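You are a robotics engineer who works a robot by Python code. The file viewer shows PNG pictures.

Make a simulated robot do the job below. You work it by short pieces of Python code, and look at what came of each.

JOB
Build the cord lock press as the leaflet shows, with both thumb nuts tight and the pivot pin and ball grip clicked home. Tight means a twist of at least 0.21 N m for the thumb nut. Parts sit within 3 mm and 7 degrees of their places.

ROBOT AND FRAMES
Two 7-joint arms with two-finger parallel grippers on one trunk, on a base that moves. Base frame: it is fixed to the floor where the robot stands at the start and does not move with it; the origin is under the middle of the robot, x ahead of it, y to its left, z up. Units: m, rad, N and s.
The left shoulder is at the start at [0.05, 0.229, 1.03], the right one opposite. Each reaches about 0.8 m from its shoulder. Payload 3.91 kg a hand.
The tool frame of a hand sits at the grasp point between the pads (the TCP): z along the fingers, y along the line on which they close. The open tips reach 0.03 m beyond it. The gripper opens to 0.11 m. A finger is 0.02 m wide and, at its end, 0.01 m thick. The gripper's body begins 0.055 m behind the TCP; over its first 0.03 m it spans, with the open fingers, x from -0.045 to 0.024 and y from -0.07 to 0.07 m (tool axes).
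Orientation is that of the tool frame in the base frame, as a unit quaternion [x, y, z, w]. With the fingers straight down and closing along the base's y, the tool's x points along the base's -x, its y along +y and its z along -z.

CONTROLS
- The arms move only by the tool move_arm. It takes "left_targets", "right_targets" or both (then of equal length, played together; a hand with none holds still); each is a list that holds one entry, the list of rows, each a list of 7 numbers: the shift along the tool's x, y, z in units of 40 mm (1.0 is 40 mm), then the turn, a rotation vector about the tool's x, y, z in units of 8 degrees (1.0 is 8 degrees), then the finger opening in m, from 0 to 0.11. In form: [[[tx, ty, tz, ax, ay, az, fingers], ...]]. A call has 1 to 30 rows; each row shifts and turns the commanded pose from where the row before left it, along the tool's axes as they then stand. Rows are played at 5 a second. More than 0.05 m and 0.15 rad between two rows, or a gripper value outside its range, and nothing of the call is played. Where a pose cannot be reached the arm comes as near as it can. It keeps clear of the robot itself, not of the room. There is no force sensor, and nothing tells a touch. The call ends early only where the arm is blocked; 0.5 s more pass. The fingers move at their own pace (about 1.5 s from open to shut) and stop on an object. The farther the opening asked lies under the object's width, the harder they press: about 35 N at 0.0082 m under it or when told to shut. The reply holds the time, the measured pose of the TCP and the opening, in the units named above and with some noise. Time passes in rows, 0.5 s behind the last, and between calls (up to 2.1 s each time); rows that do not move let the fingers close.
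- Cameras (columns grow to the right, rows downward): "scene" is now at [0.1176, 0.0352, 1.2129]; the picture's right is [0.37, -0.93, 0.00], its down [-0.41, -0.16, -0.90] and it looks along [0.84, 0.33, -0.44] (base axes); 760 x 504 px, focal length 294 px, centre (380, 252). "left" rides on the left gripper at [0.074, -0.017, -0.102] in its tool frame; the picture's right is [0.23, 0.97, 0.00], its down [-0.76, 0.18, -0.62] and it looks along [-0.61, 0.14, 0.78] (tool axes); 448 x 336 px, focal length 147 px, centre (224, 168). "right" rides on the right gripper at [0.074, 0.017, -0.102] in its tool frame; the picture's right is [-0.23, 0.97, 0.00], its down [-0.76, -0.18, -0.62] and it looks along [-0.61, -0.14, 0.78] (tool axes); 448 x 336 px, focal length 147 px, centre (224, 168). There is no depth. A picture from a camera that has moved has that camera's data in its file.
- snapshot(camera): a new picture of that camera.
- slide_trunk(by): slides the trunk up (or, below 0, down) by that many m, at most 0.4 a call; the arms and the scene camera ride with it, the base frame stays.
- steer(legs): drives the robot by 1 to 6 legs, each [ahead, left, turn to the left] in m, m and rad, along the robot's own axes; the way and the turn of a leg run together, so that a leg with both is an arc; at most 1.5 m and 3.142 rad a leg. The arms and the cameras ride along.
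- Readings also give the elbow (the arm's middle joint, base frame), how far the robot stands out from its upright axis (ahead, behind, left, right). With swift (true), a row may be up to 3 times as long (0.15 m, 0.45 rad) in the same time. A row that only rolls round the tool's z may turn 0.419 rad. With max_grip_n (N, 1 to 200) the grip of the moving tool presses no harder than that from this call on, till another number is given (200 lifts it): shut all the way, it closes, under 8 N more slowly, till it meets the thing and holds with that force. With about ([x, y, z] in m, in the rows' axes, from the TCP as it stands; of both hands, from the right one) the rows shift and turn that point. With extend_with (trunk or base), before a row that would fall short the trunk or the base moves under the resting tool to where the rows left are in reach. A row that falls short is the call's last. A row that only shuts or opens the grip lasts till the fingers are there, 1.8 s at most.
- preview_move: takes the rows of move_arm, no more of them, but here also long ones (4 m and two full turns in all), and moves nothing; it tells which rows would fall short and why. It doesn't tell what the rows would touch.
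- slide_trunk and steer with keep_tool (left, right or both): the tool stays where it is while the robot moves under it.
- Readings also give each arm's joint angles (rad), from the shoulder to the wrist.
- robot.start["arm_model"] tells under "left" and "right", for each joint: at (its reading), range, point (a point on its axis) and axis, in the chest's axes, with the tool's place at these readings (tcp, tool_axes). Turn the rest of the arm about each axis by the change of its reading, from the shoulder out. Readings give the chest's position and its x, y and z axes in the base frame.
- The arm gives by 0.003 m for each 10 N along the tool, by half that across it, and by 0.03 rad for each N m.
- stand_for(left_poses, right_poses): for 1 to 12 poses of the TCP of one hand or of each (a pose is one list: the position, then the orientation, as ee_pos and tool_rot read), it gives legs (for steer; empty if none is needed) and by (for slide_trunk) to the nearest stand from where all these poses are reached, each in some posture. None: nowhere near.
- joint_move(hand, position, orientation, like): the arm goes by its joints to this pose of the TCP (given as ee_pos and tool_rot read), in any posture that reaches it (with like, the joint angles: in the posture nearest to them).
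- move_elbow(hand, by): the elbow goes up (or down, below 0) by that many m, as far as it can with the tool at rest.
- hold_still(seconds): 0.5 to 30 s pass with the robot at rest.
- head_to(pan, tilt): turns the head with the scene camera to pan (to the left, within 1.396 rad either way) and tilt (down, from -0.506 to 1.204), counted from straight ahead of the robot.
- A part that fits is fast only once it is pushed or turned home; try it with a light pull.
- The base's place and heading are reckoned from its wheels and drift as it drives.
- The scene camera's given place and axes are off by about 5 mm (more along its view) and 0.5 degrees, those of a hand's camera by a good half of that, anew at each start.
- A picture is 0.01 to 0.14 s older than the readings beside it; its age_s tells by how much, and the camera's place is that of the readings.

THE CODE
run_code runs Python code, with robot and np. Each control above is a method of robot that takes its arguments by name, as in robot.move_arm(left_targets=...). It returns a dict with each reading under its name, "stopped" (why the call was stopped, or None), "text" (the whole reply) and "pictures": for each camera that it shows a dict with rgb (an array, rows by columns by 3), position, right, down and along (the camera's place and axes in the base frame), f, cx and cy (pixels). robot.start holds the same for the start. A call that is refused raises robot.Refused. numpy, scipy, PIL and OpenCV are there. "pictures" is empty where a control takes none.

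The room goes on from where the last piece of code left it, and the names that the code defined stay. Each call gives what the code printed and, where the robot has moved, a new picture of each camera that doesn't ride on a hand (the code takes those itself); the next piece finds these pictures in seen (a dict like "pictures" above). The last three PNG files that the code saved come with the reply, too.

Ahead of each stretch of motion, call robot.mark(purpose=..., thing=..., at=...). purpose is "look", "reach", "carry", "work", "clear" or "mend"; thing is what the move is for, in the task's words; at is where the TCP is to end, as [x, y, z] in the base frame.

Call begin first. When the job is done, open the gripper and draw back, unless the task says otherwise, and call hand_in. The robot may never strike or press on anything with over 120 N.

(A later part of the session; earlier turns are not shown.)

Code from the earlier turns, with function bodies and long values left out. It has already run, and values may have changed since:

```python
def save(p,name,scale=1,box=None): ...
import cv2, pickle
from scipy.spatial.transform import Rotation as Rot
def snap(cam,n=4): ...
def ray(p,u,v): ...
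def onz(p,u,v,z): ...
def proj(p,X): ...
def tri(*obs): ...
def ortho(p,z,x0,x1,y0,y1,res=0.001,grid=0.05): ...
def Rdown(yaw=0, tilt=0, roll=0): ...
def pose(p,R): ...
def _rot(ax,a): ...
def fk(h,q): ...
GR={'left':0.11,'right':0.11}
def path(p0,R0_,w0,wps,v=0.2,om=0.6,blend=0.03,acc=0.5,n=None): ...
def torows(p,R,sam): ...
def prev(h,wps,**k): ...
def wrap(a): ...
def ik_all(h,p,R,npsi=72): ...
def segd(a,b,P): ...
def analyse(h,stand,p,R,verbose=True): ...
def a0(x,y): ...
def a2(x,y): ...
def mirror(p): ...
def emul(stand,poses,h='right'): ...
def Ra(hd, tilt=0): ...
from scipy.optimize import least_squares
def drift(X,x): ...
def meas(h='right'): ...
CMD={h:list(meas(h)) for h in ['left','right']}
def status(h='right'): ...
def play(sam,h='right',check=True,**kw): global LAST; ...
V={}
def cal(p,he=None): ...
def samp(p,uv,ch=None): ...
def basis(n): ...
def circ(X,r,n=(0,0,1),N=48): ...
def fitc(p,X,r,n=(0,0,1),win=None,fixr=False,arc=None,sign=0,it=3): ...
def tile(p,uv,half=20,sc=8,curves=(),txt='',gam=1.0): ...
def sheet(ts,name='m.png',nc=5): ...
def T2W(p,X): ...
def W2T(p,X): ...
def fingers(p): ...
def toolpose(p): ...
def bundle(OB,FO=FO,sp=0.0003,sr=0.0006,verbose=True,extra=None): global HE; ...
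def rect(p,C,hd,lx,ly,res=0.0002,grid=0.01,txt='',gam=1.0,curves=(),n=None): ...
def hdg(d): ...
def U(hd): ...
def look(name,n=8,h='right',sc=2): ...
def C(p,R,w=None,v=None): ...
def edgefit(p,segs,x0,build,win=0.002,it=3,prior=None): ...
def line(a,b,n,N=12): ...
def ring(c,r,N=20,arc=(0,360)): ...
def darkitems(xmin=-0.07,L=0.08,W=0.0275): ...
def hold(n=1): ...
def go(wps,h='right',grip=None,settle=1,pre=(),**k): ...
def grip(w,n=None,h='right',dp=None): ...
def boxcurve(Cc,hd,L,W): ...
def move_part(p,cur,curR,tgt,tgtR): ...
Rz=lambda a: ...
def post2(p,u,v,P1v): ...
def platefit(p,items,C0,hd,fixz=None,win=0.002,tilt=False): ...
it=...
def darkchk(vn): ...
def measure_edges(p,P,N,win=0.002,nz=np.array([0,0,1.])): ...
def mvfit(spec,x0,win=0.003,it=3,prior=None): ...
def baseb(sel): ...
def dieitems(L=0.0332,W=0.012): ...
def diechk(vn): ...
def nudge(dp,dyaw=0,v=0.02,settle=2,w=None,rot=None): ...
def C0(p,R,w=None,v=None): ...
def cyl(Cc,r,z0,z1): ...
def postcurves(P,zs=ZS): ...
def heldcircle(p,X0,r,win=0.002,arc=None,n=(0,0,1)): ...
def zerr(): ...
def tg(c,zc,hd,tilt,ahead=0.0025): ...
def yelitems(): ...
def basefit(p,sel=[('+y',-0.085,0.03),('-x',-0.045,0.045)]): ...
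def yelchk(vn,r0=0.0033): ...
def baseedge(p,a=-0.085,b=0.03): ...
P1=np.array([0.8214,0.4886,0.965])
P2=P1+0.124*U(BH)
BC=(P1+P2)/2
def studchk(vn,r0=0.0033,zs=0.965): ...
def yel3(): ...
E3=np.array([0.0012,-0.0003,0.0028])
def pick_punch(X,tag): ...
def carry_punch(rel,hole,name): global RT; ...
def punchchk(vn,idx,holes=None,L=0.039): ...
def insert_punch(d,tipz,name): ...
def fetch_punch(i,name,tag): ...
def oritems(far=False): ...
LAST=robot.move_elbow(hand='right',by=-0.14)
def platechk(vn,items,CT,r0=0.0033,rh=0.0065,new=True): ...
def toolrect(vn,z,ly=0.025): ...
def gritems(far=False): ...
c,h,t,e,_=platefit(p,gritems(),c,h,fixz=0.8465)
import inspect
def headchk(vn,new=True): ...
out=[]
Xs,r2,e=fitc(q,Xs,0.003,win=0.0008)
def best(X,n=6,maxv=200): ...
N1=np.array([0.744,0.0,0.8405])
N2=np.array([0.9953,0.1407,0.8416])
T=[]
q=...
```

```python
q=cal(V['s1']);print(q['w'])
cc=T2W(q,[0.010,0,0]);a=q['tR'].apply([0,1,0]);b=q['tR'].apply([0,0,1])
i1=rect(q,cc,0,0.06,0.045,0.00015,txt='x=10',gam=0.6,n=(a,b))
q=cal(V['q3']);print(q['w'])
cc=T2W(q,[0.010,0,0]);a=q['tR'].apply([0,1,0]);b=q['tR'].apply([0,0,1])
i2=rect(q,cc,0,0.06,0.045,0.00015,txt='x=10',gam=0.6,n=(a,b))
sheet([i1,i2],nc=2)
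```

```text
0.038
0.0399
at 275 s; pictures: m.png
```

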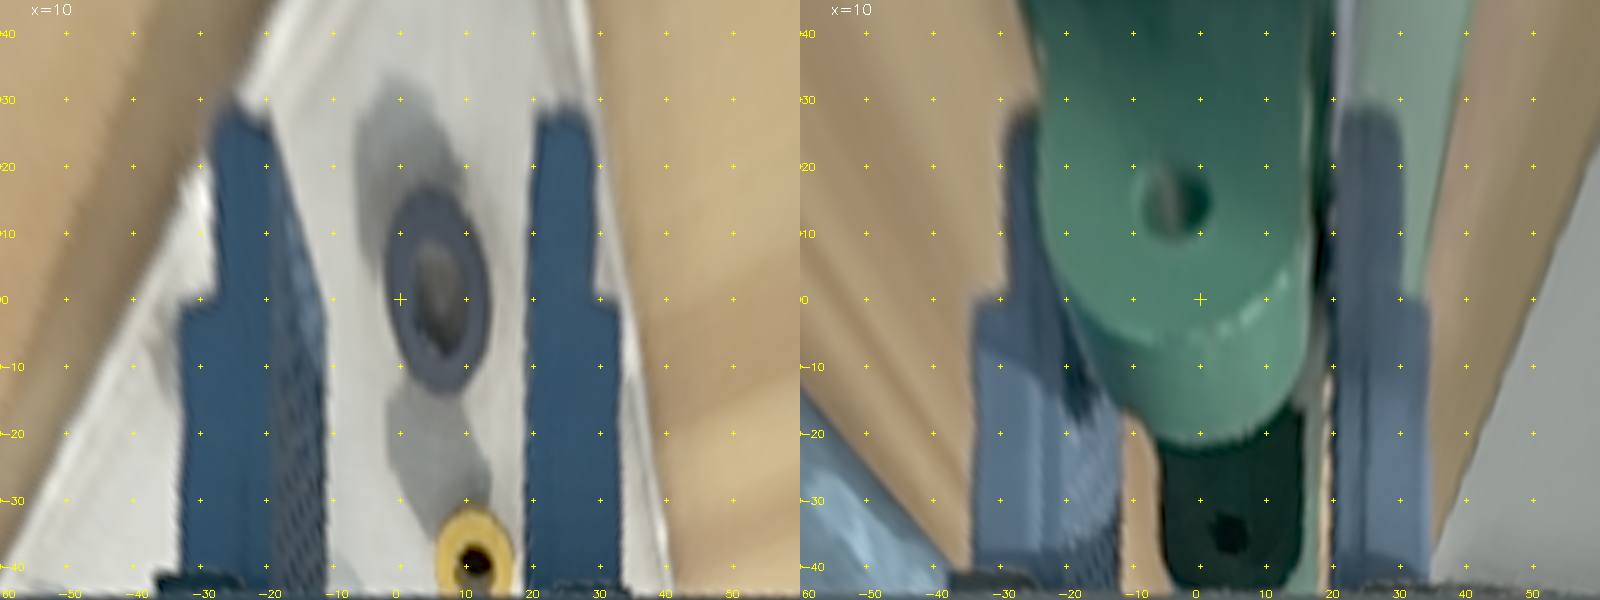

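```python
robot.mark(purpose='clear',thing='green head',at=[0.813,0.550,1.045])
p0,R0=CMD['right']
pre=[(p0+[0,0,0.005],R0,0.027),(p0+[0,0,0.006],R0,0.056),(p0+[0,0,0.006],R0,0.056),(p0+[0,0,0.006],R0,0.056)]
ok=go([(p0+[0,0,0.080],R0,0.056,0.15)],pre=pre,settle=0)
if ok:
    hN=70
    tgt=np.r_[N1[:2],0.890]-E3
    robot.mark(purpose='reach',thing='thumb nut',at=tgt.tolist())
    ok=go([([0.80,0.40,1.06],Ra(-40),0.05),([0.76,0.10,1.00],Ra(40),0.046),(tgt+[0,0,0.03],Ra(hN),0.044),(tgt,Ra(hN),0.044,0.08)],om=0.7,settle=2)
    p=look('a1')
```

```text
t=277.8 p=[0.8128 0.5499 1.0454] err_mm=[0.7 1.4 1. ] err_deg=[-0.07  0.24  0.22] w=0.0558 q=[ 1.67  0.88 -1.69  1.14 -1.49  1.56  2.61] elbow=[0.679 0.279 1.238] clr=0.174 chestz=1.2187 stop=None
t=283.0 p=[0.7442 0.0023 0.8905] err_mm=[1.4 2.  3.3] err_deg=[-0.07  0.09  0.05] w=0.0446 q=[ 1.78  2.27 -2.02  1.52 -1.7   1.28 -0.99] elbow=[ 0.461 -0.045  1.168] clr=0.433 chestz=1.2159 stop=None
a1 tool [0.7434 0.0029 0.8903] hd 69.89 z [-3.3e-03  5.0e-04 -1.0e+00] ERR [0.6 2.6 3.1] [ 0.03  0.19 -0.11] cam-ee [-0.8  0.6 -0.2]
at 283 s; pictures: scene, v.png
```

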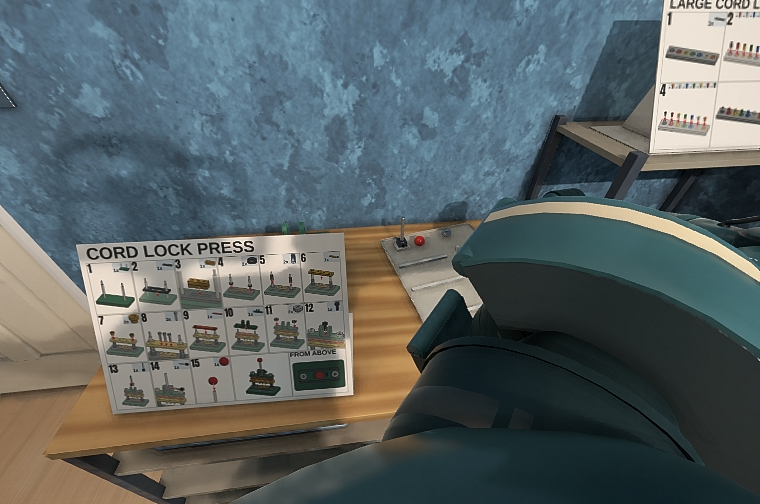

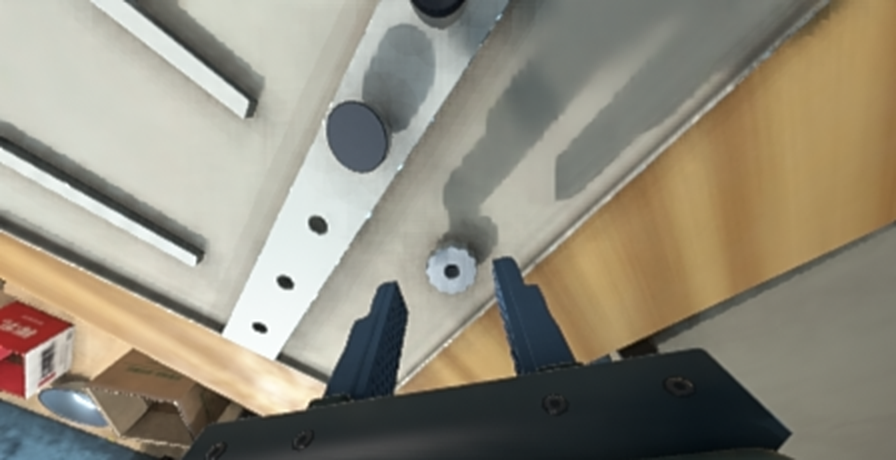

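```python
X,r_,e=fitc(p,N1,0.0136,win=0.004);X,r_,e=fitc(p,X,0.0136,win=0.002);print(X,r_,e)
Xb,rb,e=fitc(p,X,0.0042,win=0.0015);print(Xb,rb,e)
def fing(c,R,w,z):
    o=[]
    for s in (1,-1):
        P=np.array([[-.01,s*w/2,0],[.01,s*w/2,0],[.01,s*(w/2+.01),0],[-.01,s*(w/2+.01),0],[-.01,s*w/2,0]]);Q=np.array(c)+R.apply(P);Q[:,2]=z;o.append(Q)
    return o
sheet([rect(p,np.r_[X[:2],0.832],70,0.07,0.06,0.0002,curves=fing(X,Ra(70),0.040,0.832)),rect(cal(V['k2']),np.r_[X[:2],0.832],70,0.07,0.06,0.0002,curves=fing(X,Ra(70),0.040,0.832))])
```

```text
[0.74460593 0.00092861 0.8405    ] 0.013330262327262053 0.34929293397528405
[0.74466433 0.00087504 0.8405    ] 0.004280805509804797 0.144112225564909
at 283 s; pictures: m.png
```

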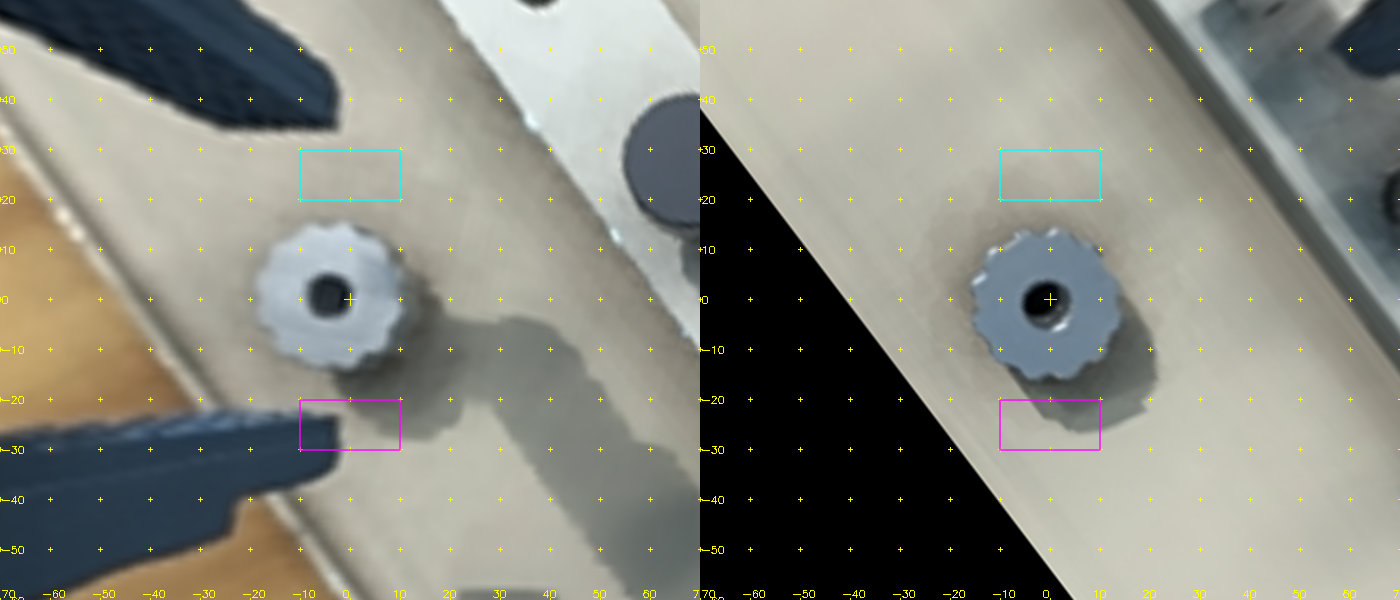

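```python
N1=Xb.copy()
robot.mark(purpose='reach',thing='thumb nut',at=[N1[0],N1[1],0.861])
go([C(np.r_[N1[:2],0.875],Ra(70),0.038,0.05),C(np.r_[N1[:2],0.861],Ra(70),0.038,0.04)],settle=2)
p=look('a2')
Xb,rb,e=fitc(p,N1,0.0042,win=0.002);X,r_,e=fitc(p,Xb,0.0136,win=0.002);print(Xb,rb,X,r_,W2T(p,Xb)*1000,W2T(p,X)*1000)
```

```text
t=284.5 p=[0.7458 0.0012 0.8601] err_mm=[1.8 2.9 2.2] err_deg=[-0.04  0.28 -0.06] w=0.0383 q=[ 1.85  2.25 -2.14  1.46 -1.72  1.22 -1.01] elbow=[ 0.466 -0.04   1.158] clr=0.435 chestz=1.2196 stop=None
a2 tool [ 7.452e-01 -5.000e-04  8.611e-01] hd 69.95 z [-1.6e-03  8.0e-04 -1.0e+00] ERR [1.1 1.2 3.2] [ 0.07  0.28 -0.16] cam-ee [-0.6 -1.7  1. ]
[ 7.44297484e-01 -7.54079275e-04  8.40500000e-01] 0.004410034761307414 [ 7.44411927e-01 -4.95525204e-04  8.40500000e-01] 0.01345129083317444 [-0.52535283 -0.70233796 20.61508363] [-0.24323359 -0.68346895 20.61511131]
at 285 s; pictures: scene, v.png
```

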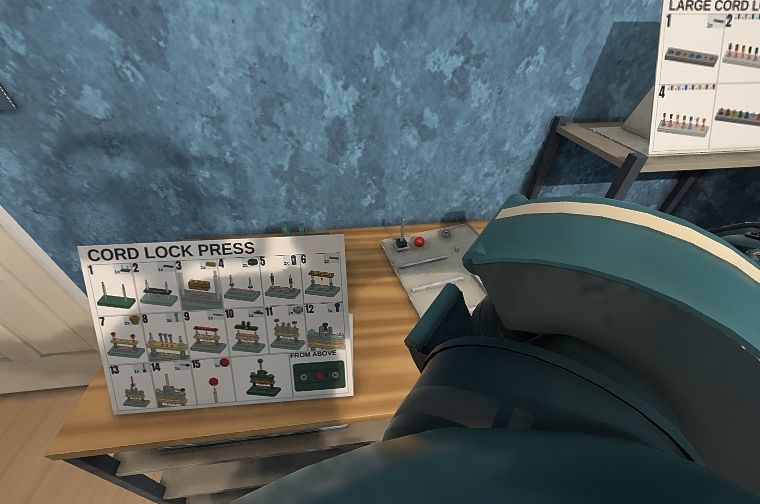

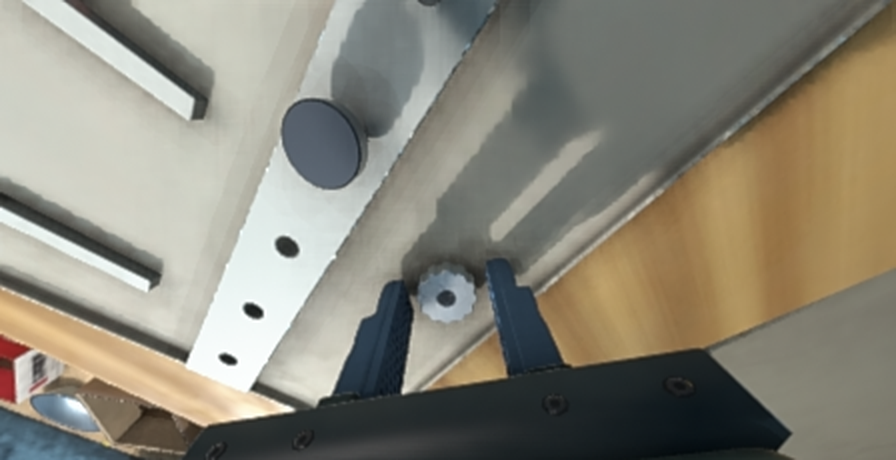

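```python
grip(0.012,25)
p=look('a3',sc=0)
Xb,rb,e=fitc(p,T2W(p,[0,0,0.0206]),0.0042,win=0.002);X,r_,e=fitc(p,Xb,0.0136,win=0.002);print(rb,r_,W2T(p,Xb)*1000,W2T(p,X)*1000)
if 0.023<LAST['right_width']<0.030:
    p0,R0=CMD['right'];tgt=np.r_[P1[:2],1.040]-np.array([0.001,0.001,0.003])
    robot.mark(purpose='carry',thing='thumb nut',at=tgt.tolist())
    ok=go([(p0+[0,0,0.05],Ra(72),None,0.12),([0.775,0.12,1.0],Ra(115)),([0.815,0.36,1.055],Ra(190)),(tgt,Ra(230),None,0.12)],om=0.7,settle=2)
    p=look('a4')
```

```text
t=285.5 p=[0.7454 0.0012 0.8602] err_mm=[1.4 2.9 2.3] err_deg=[-0.04  0.28 -0.06] w=0.0273 q=[ 1.85  2.25 -2.14  1.46 -1.72  1.21 -1.01] elbow=[ 0.469 -0.036  1.159] clr=0.434 chestz=1.2196 stop=None
a3 tool [ 7.449e-01 -4.000e-04  8.613e-01] hd 69.96 z [-1.4e-03  9.0e-04 -1.0e+00] ERR [0.9 1.3 3.4] [ 0.08  0.27 -0.15] cam-ee [-0.5 -1.6  1.1]
0.004292655564825865 0.013685129081180277 [-0.17250744  0.37160658 20.59934315] [ 0.11623074  0.18157586 20.59974481]
t=291.4 p=[0.822  0.4898 1.0407] err_mm=[1.6 2.2 3.7] err_deg=[-0.05  0.1   0.05] w=0.0273 q=[ 1.63  1.07 -1.63  1.29 -1.54  1.57 -2.87] elbow=[0.681 0.227 1.23 ] clr=0.185 chestz=1.2201 stop=None
a4 tool [0.8222 0.4919 1.0404] hd -130.19 z [ 9.e-04 -2.e-04 -1.e+00] ERR [1.8 4.3 3.4] [-0.01 -0.05 -0.19] cam-ee [ 0.2  2.1 -0.3]
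at 291 s; pictures: scene, v.png
```

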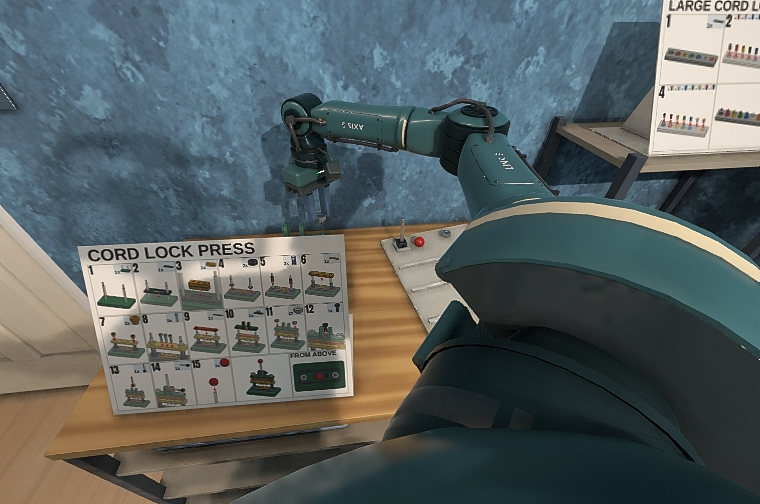

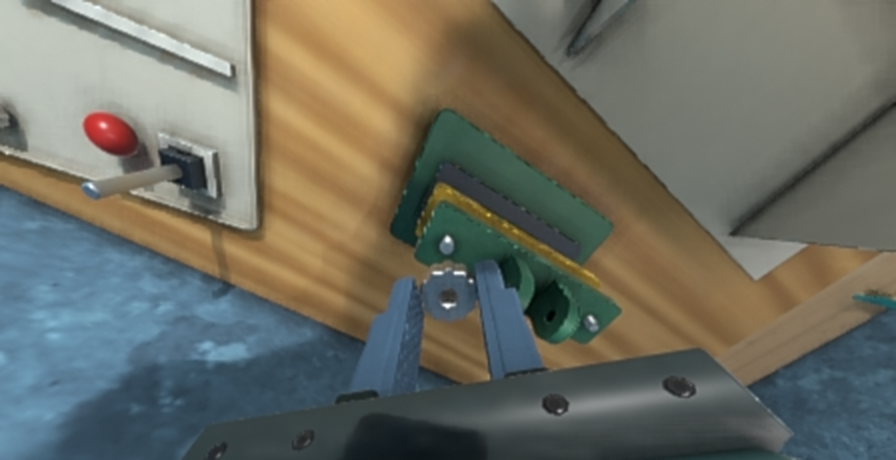

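```python
NT=np.array([0.0,0.0003,0.0206])
Xb,rb,e=fitc(p,T2W(p,NT),0.0136,win=0.002);print(W2T(p,Xb)*1000,rb)
hq=97.9
def headout(c,h,z):
    a=U(h);b=U(h+90);return np.array([np.r_[c[:2],z]+a*i*0.0775+b*j*0.02 for i,j in [(1,1),(1,-1),(-1,-1),(-1,1),(1,1)]])
T=[tile(p,proj(p,P),14,18,[circ(np.r_[P[:2],0.965],0.003),circ(np.r_[P[:2],0.956],0.0043)],'',0.7) for P in (P1,P2)]
T.append(tile(p,proj(p,np.r_[BC[:2],0.94]),63,8,[headout(BC,hq,0.956)],'',0.7))
sheet(T[:2]);cv2.imwrite('t.png',T[2][...,::-1])
```

```text
[-0.05711718  0.77321647 20.59963492] 0.013682937486772859
at 291 s; pictures: m.png, t.png
```

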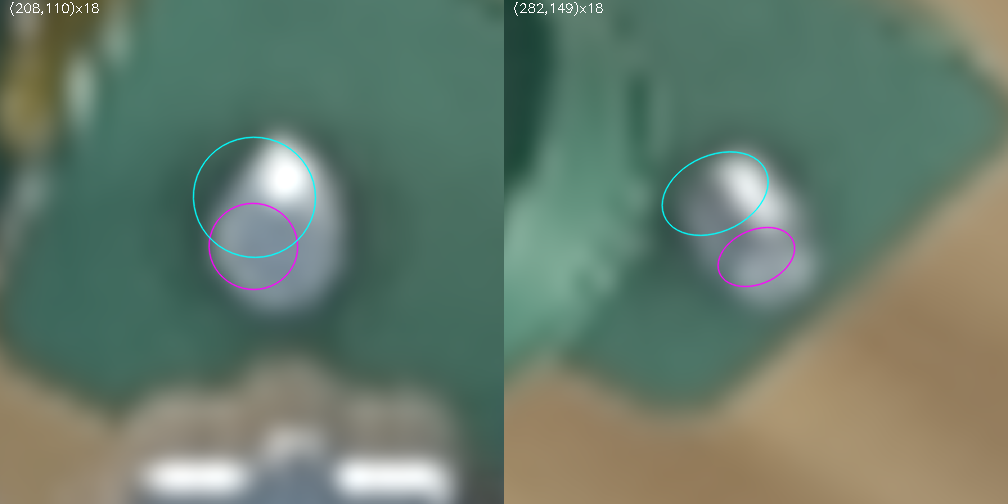

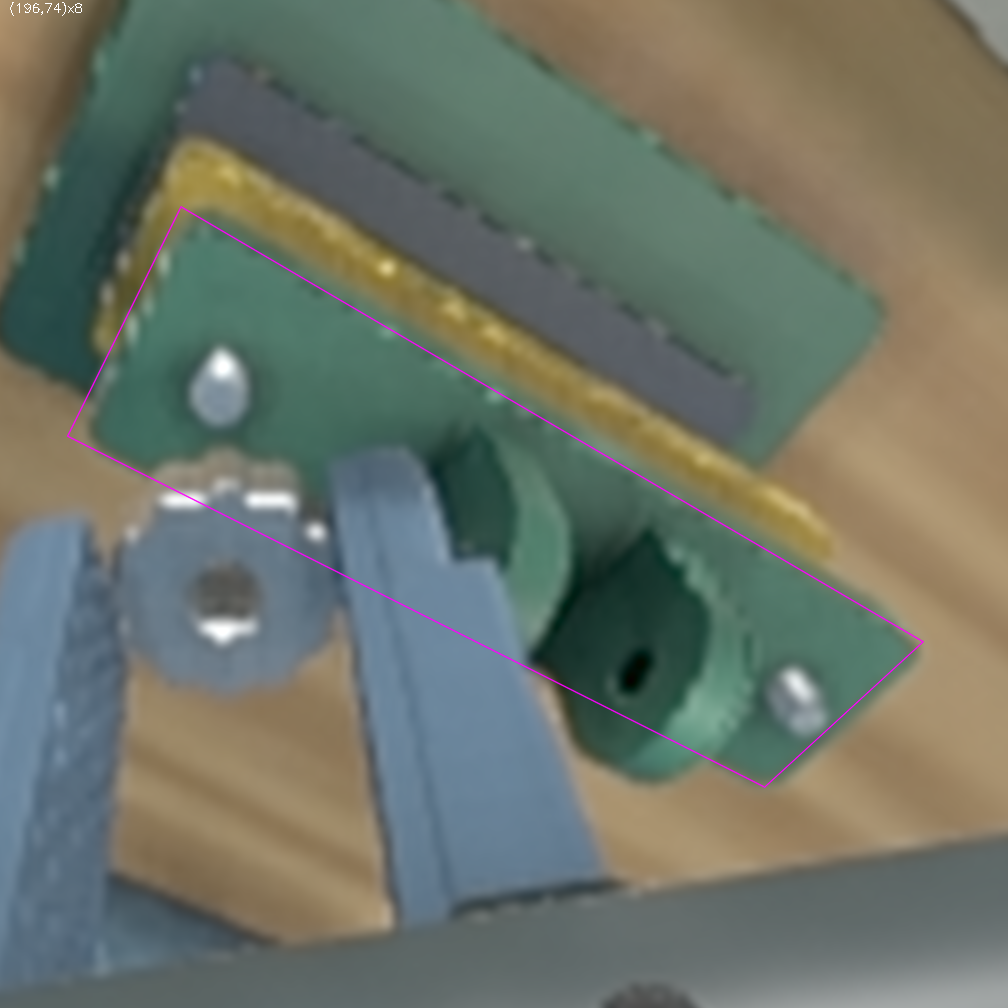

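```python
Xs=onz(p,[223.55,123.9],0.964);print(Xs)
Xs2,r_,e=fitc(p,Xs,0.004,win=0.0012,fixr=True,arc=(0,0)) if False else (Xs,0,0)
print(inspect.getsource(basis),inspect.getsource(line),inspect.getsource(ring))
# head edges: items in head frame (x towards near post, heading -82.1)
it=[line([0.0773,-0.014,0],[0.0773,0.014,0],[1,0,0],10),line([-0.0773,-0.014,0],[-0.0773,0.014,0],[-1,0,0],10),line([0.055,0.02,0],[0.07,0.02,0],[0,1,0],8),line([-0.072,-0.02,0],[-0.055,-0.02,0],[0,-1,0],8),line([-0.03,-0.02,0],[0.07,-0.02,0],[0,-1,0],20),line([-0.072,0.02,0],[-0.066,0.02,0],[0,1,0],4)]
for fz in (None,0.956):
    c,h,t,e,Pm=platefit(p,it,np.r_[BC[:2]+[-0.001,0.002],0.956],-82.1,fixz=fz,win=0.0025);print(c.round(4),h,e,'near hole',(c+U(h)*0.0618).round(4))
print('nut',T2W(p,NT),'tool',p['tp'])
sheet([tile(p,proj(p,np.r_[BC[:2],0.94]),63,8,[headout(c,h,c[2]),circ(Xs,0.004)],'',0.7)])
```

```text
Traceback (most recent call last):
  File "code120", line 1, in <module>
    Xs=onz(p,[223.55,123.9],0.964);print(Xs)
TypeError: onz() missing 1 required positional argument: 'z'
at 291 s; pictures: none, as the robot has not moved
```

```python
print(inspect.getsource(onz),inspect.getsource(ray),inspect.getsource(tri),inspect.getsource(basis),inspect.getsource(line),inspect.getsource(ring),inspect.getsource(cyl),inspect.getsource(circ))
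Xs=onz(p,223.55,123.9,0.964);print(Xs)
it=[line([0.0773,-0.014,0],[0.0773,0.014,0],[1,0,0],10),line([-0.0773,-0.014,0],[-0.0773,0.014,0],[-1,0,0],10),line([0.058,0.02,0],[0.07,0.02,0],[0,1,0],8),line([-0.072,-0.02,0],[-0.055,-0.02,0],[0,-1,0],8),line([-0.03,-0.02,0],[0.07,-0.02,0],[0,-1,0],20),line([-0.072,0.02,0],[-0.066,0.02,0],[0,1,0],4)]
for fz in (None,0.956):
    c,h,t,e,Pm=platefit(p,it,np.r_[BC[:2]+[-0.001,0.002],0.956],-82.1,fixz=fz,win=0.0025);print(c.round(4),h,e,'near hole',(c+U(h)*0.0618).round(4))
print('nut',T2W(p,NT),'tool',p['tp'])
sheet([tile(p,proj(p,np.r_[BC[:2],0.94]),63,8,[headout(c,h,c[2]),circ(Xs,0.004)],'',0.7)])
```

```text
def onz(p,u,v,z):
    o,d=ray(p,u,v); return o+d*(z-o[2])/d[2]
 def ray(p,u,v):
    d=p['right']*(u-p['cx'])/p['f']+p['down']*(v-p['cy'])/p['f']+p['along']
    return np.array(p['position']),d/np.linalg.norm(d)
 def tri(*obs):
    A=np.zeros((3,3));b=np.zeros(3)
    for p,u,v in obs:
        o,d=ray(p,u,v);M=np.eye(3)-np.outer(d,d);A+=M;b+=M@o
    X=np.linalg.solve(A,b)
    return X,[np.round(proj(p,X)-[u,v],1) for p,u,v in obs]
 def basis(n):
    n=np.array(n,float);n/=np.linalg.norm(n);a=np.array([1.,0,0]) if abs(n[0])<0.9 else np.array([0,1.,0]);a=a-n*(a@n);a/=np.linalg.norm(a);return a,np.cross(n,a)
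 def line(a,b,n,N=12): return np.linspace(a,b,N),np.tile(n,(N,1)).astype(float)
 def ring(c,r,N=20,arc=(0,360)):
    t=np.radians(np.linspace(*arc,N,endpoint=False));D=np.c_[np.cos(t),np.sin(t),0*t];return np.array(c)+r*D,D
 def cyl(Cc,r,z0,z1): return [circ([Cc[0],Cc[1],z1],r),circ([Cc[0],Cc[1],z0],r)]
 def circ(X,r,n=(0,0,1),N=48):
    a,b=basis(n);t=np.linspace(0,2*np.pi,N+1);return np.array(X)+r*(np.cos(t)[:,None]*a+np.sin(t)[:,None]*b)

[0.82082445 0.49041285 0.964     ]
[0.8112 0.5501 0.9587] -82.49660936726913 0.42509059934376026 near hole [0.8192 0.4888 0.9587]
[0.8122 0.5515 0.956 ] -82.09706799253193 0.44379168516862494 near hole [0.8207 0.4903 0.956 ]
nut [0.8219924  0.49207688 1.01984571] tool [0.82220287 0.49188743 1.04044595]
at 291 s; pictures: m.png
```

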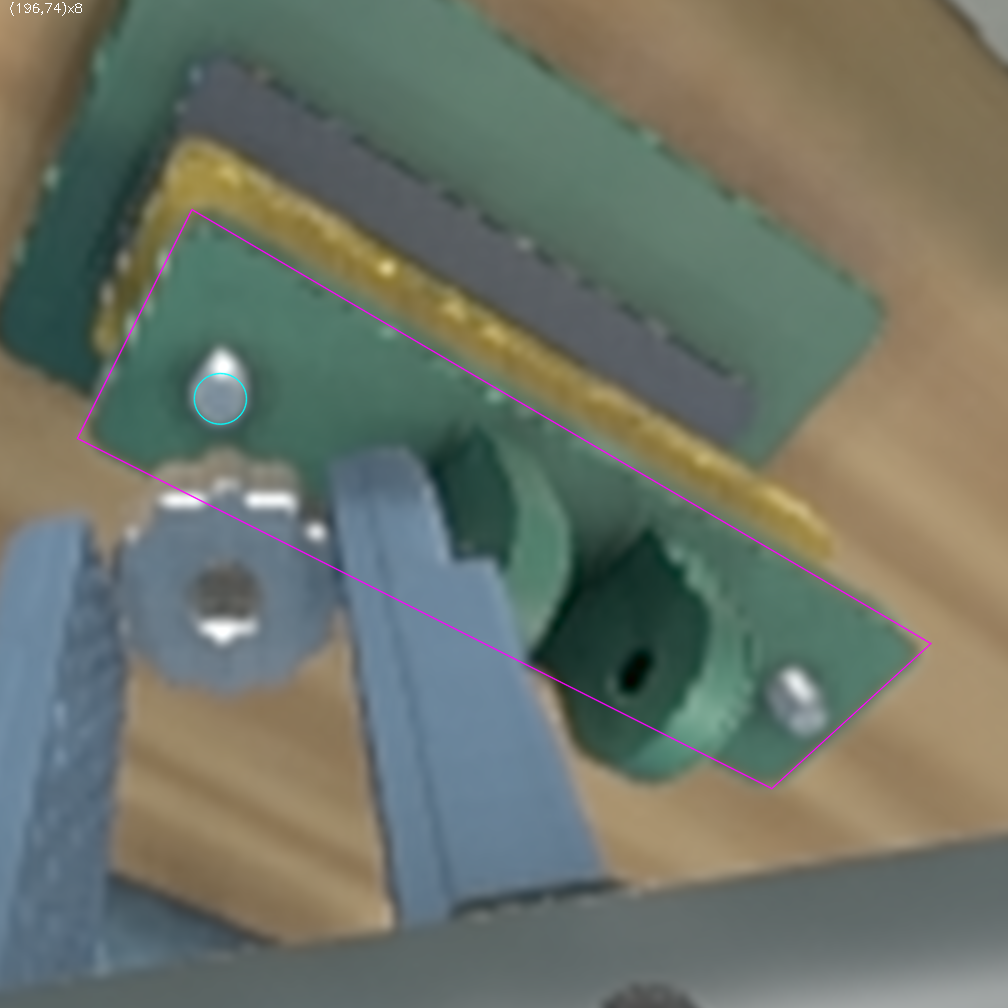

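```python
robot.mark(purpose='carry',thing='thumb nut',at=[0.821,0.4895,1.003])
nudge([-0.0011,-0.0015,-0.037],v=0.05)
p=look('a5')
def headfit(p,items,c0=None,show=True,z=0.956,win=0.0025):
    c,h,t,e,Pm=platefit(p,items,np.r_[(BC if c0 is None else c0)[:2],z],-82.1,fixz=z,win=win)
    if show:
        im=tile(p,proj(p,np.r_[BC[:2],0.95]),80,6,[headout(c,h,z)],'',0.7);uv0=np.round(proj(p,np.r_[BC[:2],0.95])-80)
        for u in (proj(p,Pm)-uv0)*6: cv2.circle(im,tuple(int(x) for x in u),2,(0,255,255),-1)
        sheet([im])
    print('head',c.round(4),round(h,2),round(e,2));return c,h
it=[line([0.0773,-0.014,0],[0.0773,0.014,0],[1,0,0],10),line([-0.0773,-0.014,0],[-0.0773,0.014,0],[-1,0,0],10),line([-0.072,-0.02,0],[-0.055,-0.02,0],[0,-1,0],8),line([-0.03,-0.02,0],[0.07,-0.02,0],[0,-1,0],20)]
c,h=headfit(p,it);S=c+U(h)*0.0618;print('off',((S-T2W(p,NT))*1000).round(1))
```

```text
t=292.9 p=[0.8219 0.4891 1.0024] err_mm=[2.6 3.  2.4] err_deg=[-0.05  0.1  -0.31] w=0.0273 q=[ 1.58  1.07 -1.68  1.29 -1.54  1.48 -2.86] elbow=[0.681 0.224 1.222] clr=0.165 chestz=1.2205 stop=None
a5 tool [0.8217 0.4884 1.003 ] hd -130.13 z [-2.0e-04 -2.1e-03 -1.0e+00] ERR [2.4 2.3 3. ] [-0.12  0.01 -0.13] cam-ee [-0.2 -0.7  0.6]
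head [0.813  0.5495 0.956 ] -81.08 0.44
off [  1.1  -0.1 -26.4]
at 293 s; pictures: scene, v.png, m.png
```

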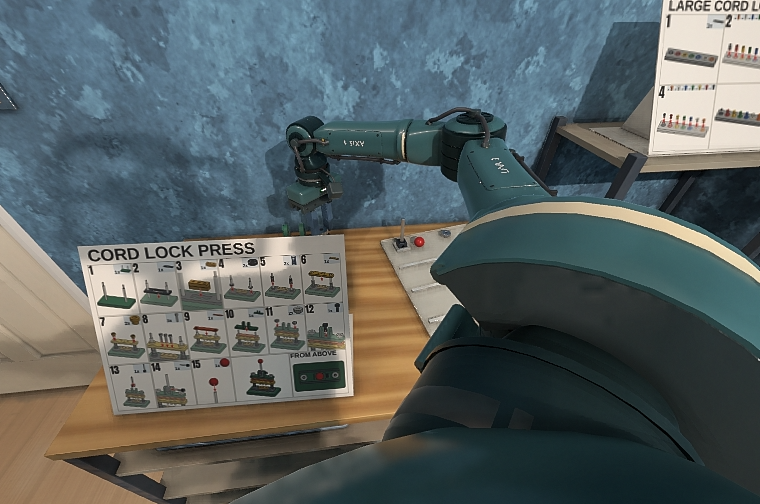

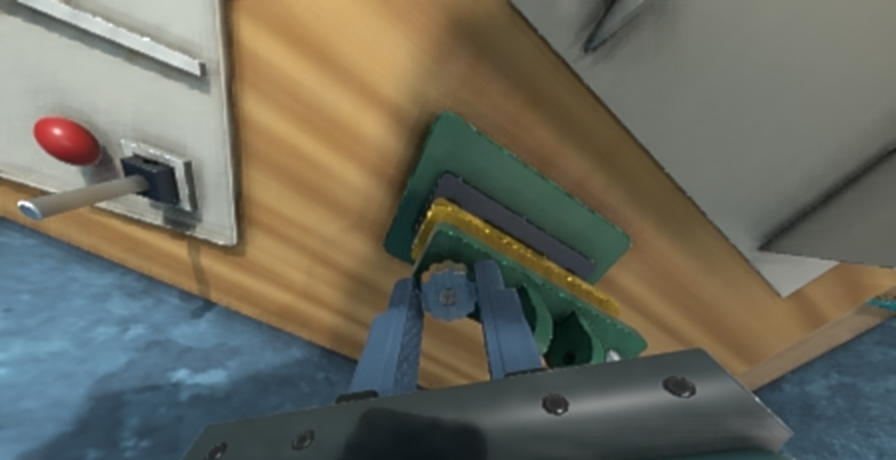

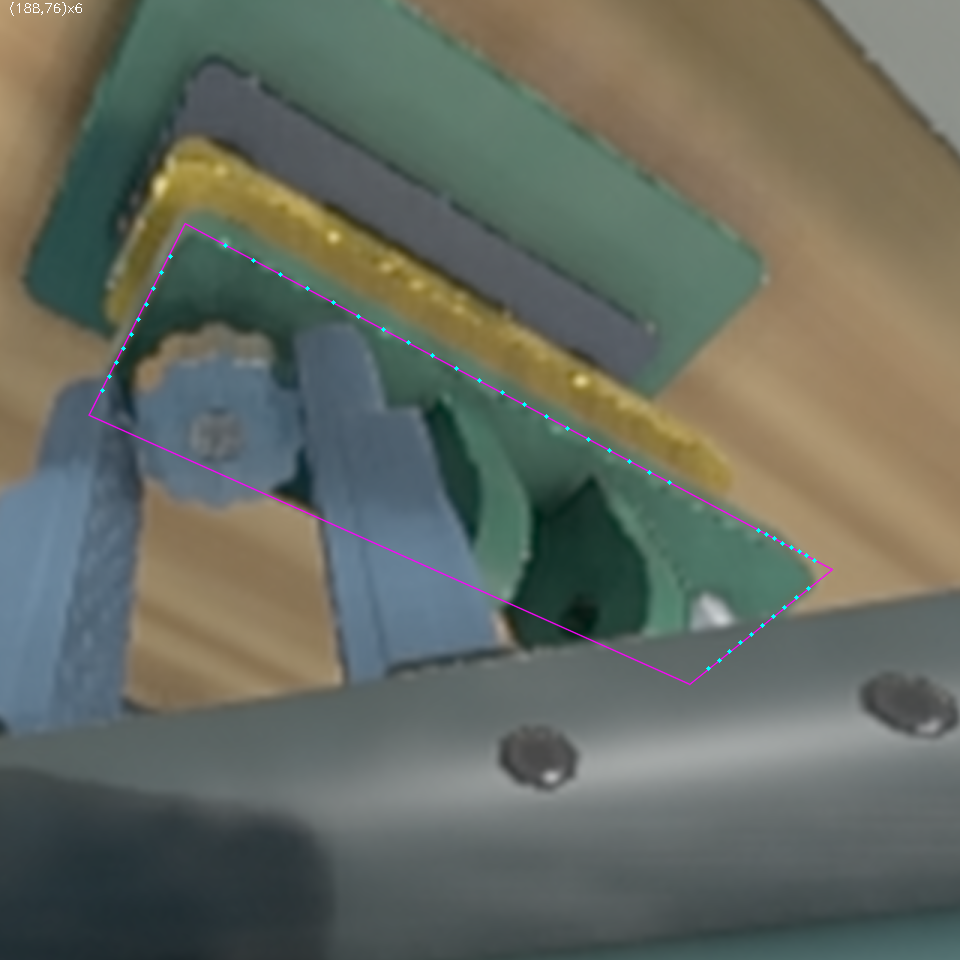

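```python
def planeimg(p,Cc,hd,lx,ly,res=0.0003):
    a=U(hd);b=U(hd+90);xs=np.arange(-lx,lx,res);ys=np.arange(-ly,ly,res);Xg,Yg=np.meshgrid(xs,ys)
    return np.array(Cc)+Xg[...,None]*a+Yg[...,None]*b
def reg(p0,p1,G,feat=None,dz=False):
    """shift d (world) such that what p0 shows at G, p1 shows at G+d"""
    G=G.reshape(-1,3);f=feat or (lambda I:I/(I.sum(-1,keepdims=True)+30))
    A=f(samp(p0,proj(p0,G)))
    def res(x):
        B=f(samp(p1,proj(p1,G+[x[0],x[1],x[2] if dz else 0])));d=B-A;return (d-d.mean(0)).ravel()
    s=least_squares(res,[0,0,0],x_scale=1e-3,diff_step=None,jac='3-point' if False else (lambda x:np.stack([(res(x+np.eye(3)[i]*2e-4)-res(x-np.eye(3)[i]*2e-4))/4e-4 for i in range(3)],1)),loss='soft_l1',f_scale=0.02)
    return s.x,np.sqrt(np.mean(s.fun**2))
p4=cal(V['a4']);p5=cal(V['a5'])
cY=np.r_[BC[:2],0.9157]
sheet([rect(q,cY,-82.1,0.1,0.045,0.0002) for q in (p4,p5)],nc=1)
```

```text
at 293 s; pictures: m.png
```

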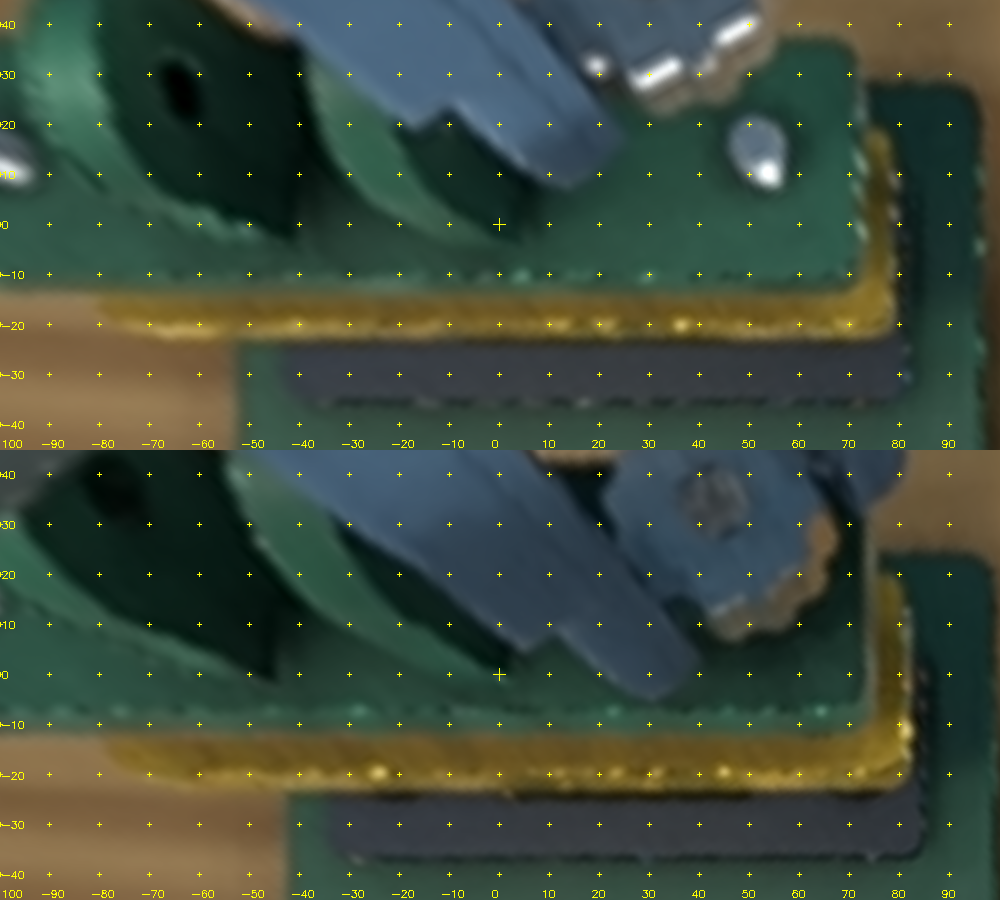

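```python
nudge([0,-0.0002,-0.0075],v=0.01,settle=2)
p=look('a6');print(zerr())
Xb,rb,e=fitc(p,T2W(p,NT),0.0136,win=0.002);print(W2T(p,Xb)*1000,rb)
sheet([rect(q,cY,-82.1,0.1,0.045,0.0002) for q in (p5,p)],nc=1)
```

```text
t=294.2 p=[0.8206 0.4873 0.9977] err_mm=[1.3 1.4 5.2] err_deg=[ 0.05 -0.1  -0.31] w=0.0273 q=[ 1.57  1.07 -1.68  1.29 -1.54  1.47 -2.87] elbow=[0.684 0.226 1.22 ] clr=0.163 chestz=1.2195 stop=None
a6 tool [0.8207 0.4878 0.9977] hd -130.30 z [ 0.0024 -0.0028 -1.    ] ERR [1.4 1.9 5.2] [-0.16 -0.14 -0.3 ] cam-ee [0.1 0.5 0. ]
5.19999999999976
[ 0.06585469  0.39292712 20.59969719] 0.013500010653956666
at 294 s; pictures: scene, v.png, m.png
```

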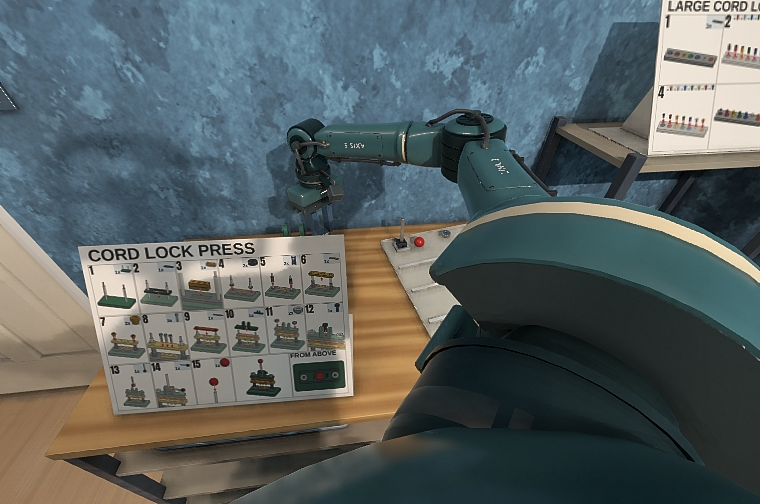

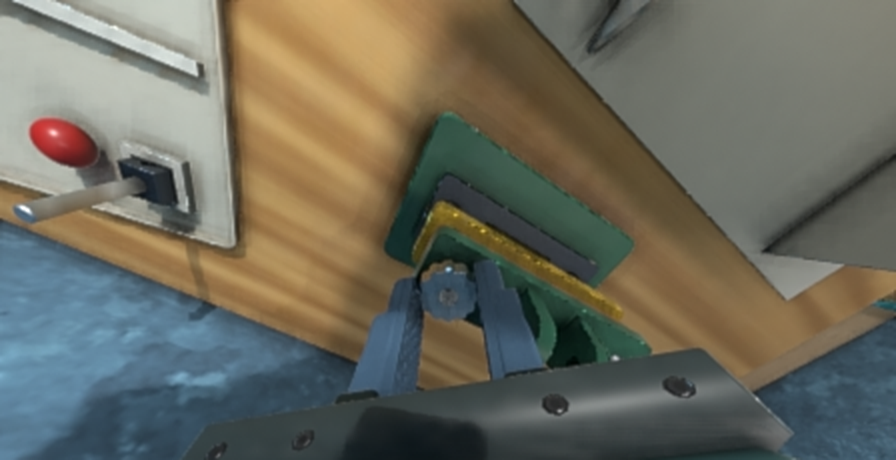

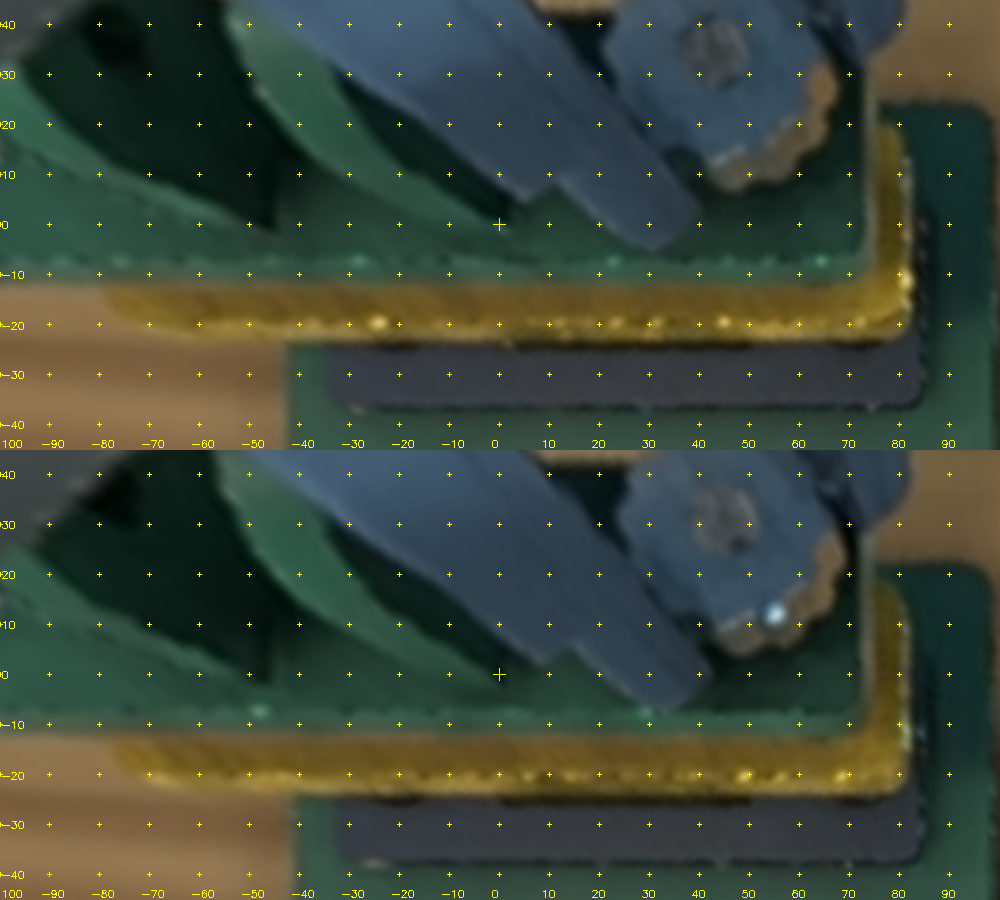

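```python
def roll(deg,dz=0,rate=0.3,w=None,settle=2,pre=(),post=(),gn=None):
    """clockwise from above for deg>0; pure roll rows, feed dz in the first and last rows"""
    p0,R0=(pre[-1][0],pre[-1][1]) if pre else CMD['right'];w=(pre[-1][2] if pre else GR['right']) if w is None else w
    A=np.radians(abs(deg));sg=np.sign(deg);e=min(0.12,A/2);mid=A-2*e;n=int(np.ceil(mid/rate)) if mid>1e-6 else 0
    st=[e]+[mid/n]*n+[e] if n else [e,e]
    sam=[];a=0
    for i,s in enumerate(st):
        a+=s;z=dz*(0.5 if i<len(st)-1 else 1)
        sam.append((p0+[0,0,z],R0*Rot.from_rotvec([0,0,sg*a]),w))
    sam=list(pre)+sam;sam+= [(sam[-1][0],sam[-1][1],ww) for ww in post];sam+=[sam[-1]]*settle
    return play(sam,**({'max_grip_n':gn} if gn else {}))
robot.mark(purpose='work',thing='thumb nut',at=[0.8207,0.4878,0.996])
roll(326,dz=-0.001)
p=look('a7');print(zerr())
Xb,rb,e=fitc(p,T2W(p,NT),0.0136,win=0.002);print(W2T(p,Xb)*1000,rb)
sheet([rect(q,cY,-82.1,0.1,0.045,0.0002) for q in (cal(V['a6']),p)],nc=1)
```

```text
t=298.9 p=[0.8209 0.4865 0.996 ] err_mm=[1.6 0.6 4.5] err_deg=[ 0.08 -0.09 -0.  ] w=0.0273 q=[ 1.64  1.07 -1.78  1.29 -1.5   1.44  2.82] elbow=[0.683 0.223 1.224] clr=0.163 chestz=1.2171 stop=None
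a7 tool [0.8211 0.4874 0.9963] hd -96.04 z [ 0.0014  0.0025 -1.    ] ERR [1.8 1.5 4.8] [ 0.14 -0.08 -0.04] cam-ee [0.2 0.9 0.3]
4.499999999999726
[-0.21346662  0.35728049 20.60049785] 0.013635285516900322
at 299 s; pictures: scene, v.png, m.png
```

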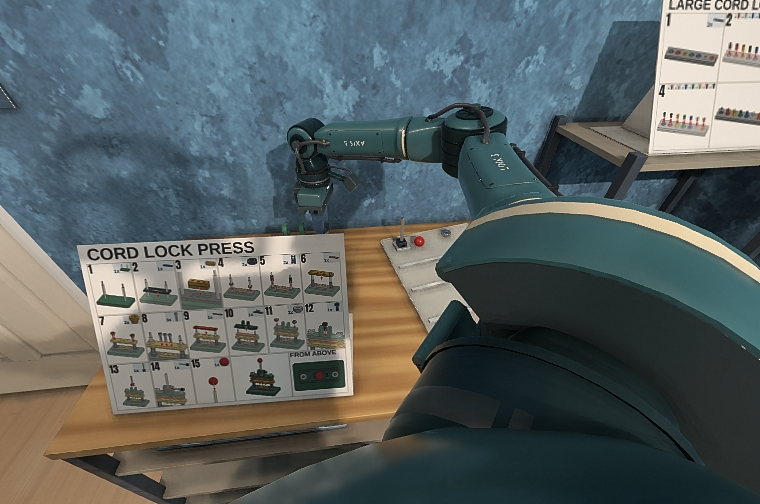

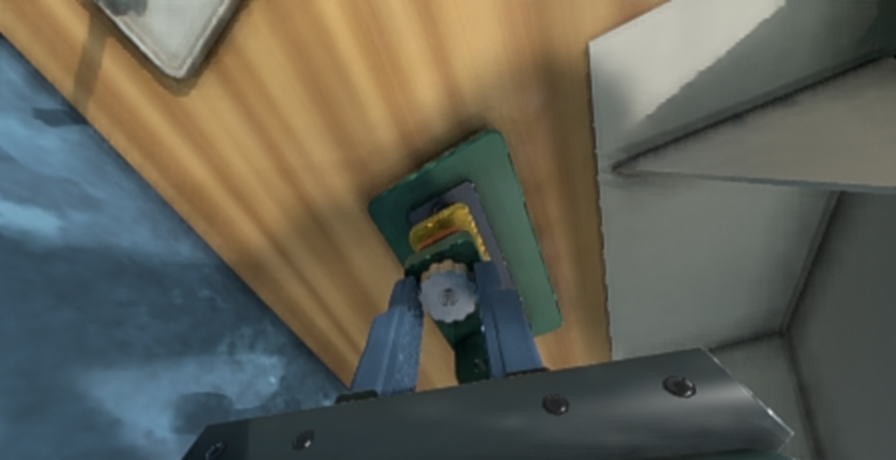

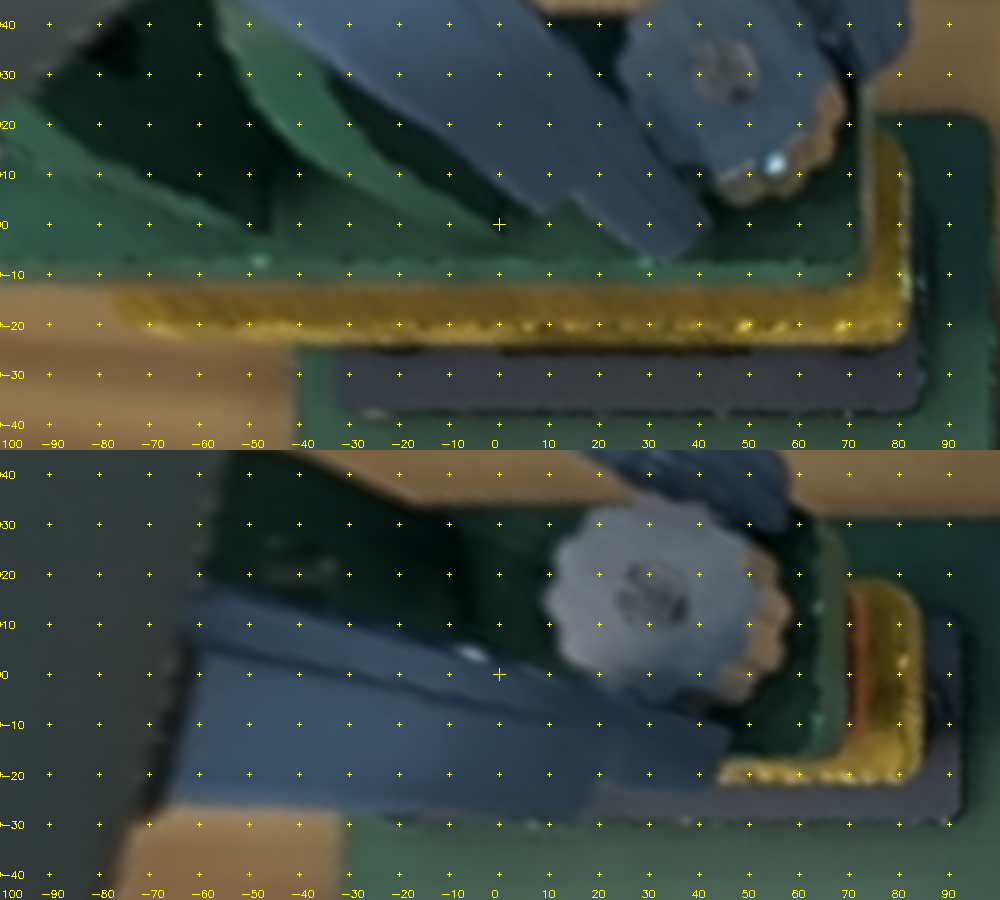

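```python
def nutpose(p,z0=None):
    """nut top centre in the tool frame, taking it to lie on the tool axis (x=0)"""
    X,r_,e=fitc(p,T2W(p,[0,0.0003,z0 or 0.0206]),0.0136,win=0.0025);X,r_,e=fitc(p,X,0.0136,win=0.0015)
    t=W2T(p,X);o=W2T(p,np.array(p['position']));s=(0-o[0])/(t[0]-o[0]);t2=o+(t-o)*s
    print('nut in tool',(t*1000).round(1),'r',round(r_*1000,2),'-> on axis z',round(t2[2]*1000,1),'r',round(r_*s*1000,2),'top z',T2W(p,t2)[2].round(4));return t2
def stroke(deg=326,dzb=0.0,dz=-0.0015,gn=25,look1=None):
    p0,R0=CMD['right']
    ok=roll(-deg,dz=dzb,rate=0.41,pre=[(p0,R0,0.037)],post=[],settle=0)
    if not ok: return False
    p0,R0=CMD['right']
    return roll(deg,dz=dz,pre=[(p0,R0,0.037),(p0,R0,0.012)],gn=gn)
nutpose(cal(V['a7']))
stroke(dzb=0.0005,dz=-0.002)
p=look('a8');print(zerr());nutpose(p)
sheet([tile(q,proj(q,T2W(q,NT)),40,8,[],'',0.7) for q in (cal(V['a7']),p)])
```

```text
nut in tool [-0.2  0.4 20.6] r 13.62 -> on axis z 20.2 r 13.58 top z 0.9761
t=303.1 p=[0.8206 0.4879 0.9943] err_mm=[1.3 2.  2.3] err_deg=[-0.1  -0.05  0.05] w=0.0366 q=[ 1.58  1.07 -1.7   1.3  -1.53  1.46 -2.87] elbow=[0.682 0.223 1.218] clr=0.160 chestz=1.2176 stop=None
t=308.6 p=[0.8211 0.4879 0.9919] err_mm=[1.8 2.  1.9] err_deg=[-0.09 -0.08 -0.08] w=0.0276 q=[ 1.6   1.07 -1.73  1.29 -1.52  1.44  2.82] elbow=[0.68  0.227 1.218] clr=0.158 chestz=1.2187 stop=None
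a8 tool [0.8215 0.4882 0.9921] hd -96.12 z [ 8.0e-04 -2.4e-03 -1.0e+00] ERR [2.2 2.3 2.1] [-0.14 -0.05 -0.12] cam-ee [0.4 0.3 0.2]
1.8999999999997907
nut in tool [-1.3 -0.1 20.6] r 14.13 -> on axis z 18.3 r 13.86 top z 0.9737
at 309 s; pictures: scene, v.png, m.png
```

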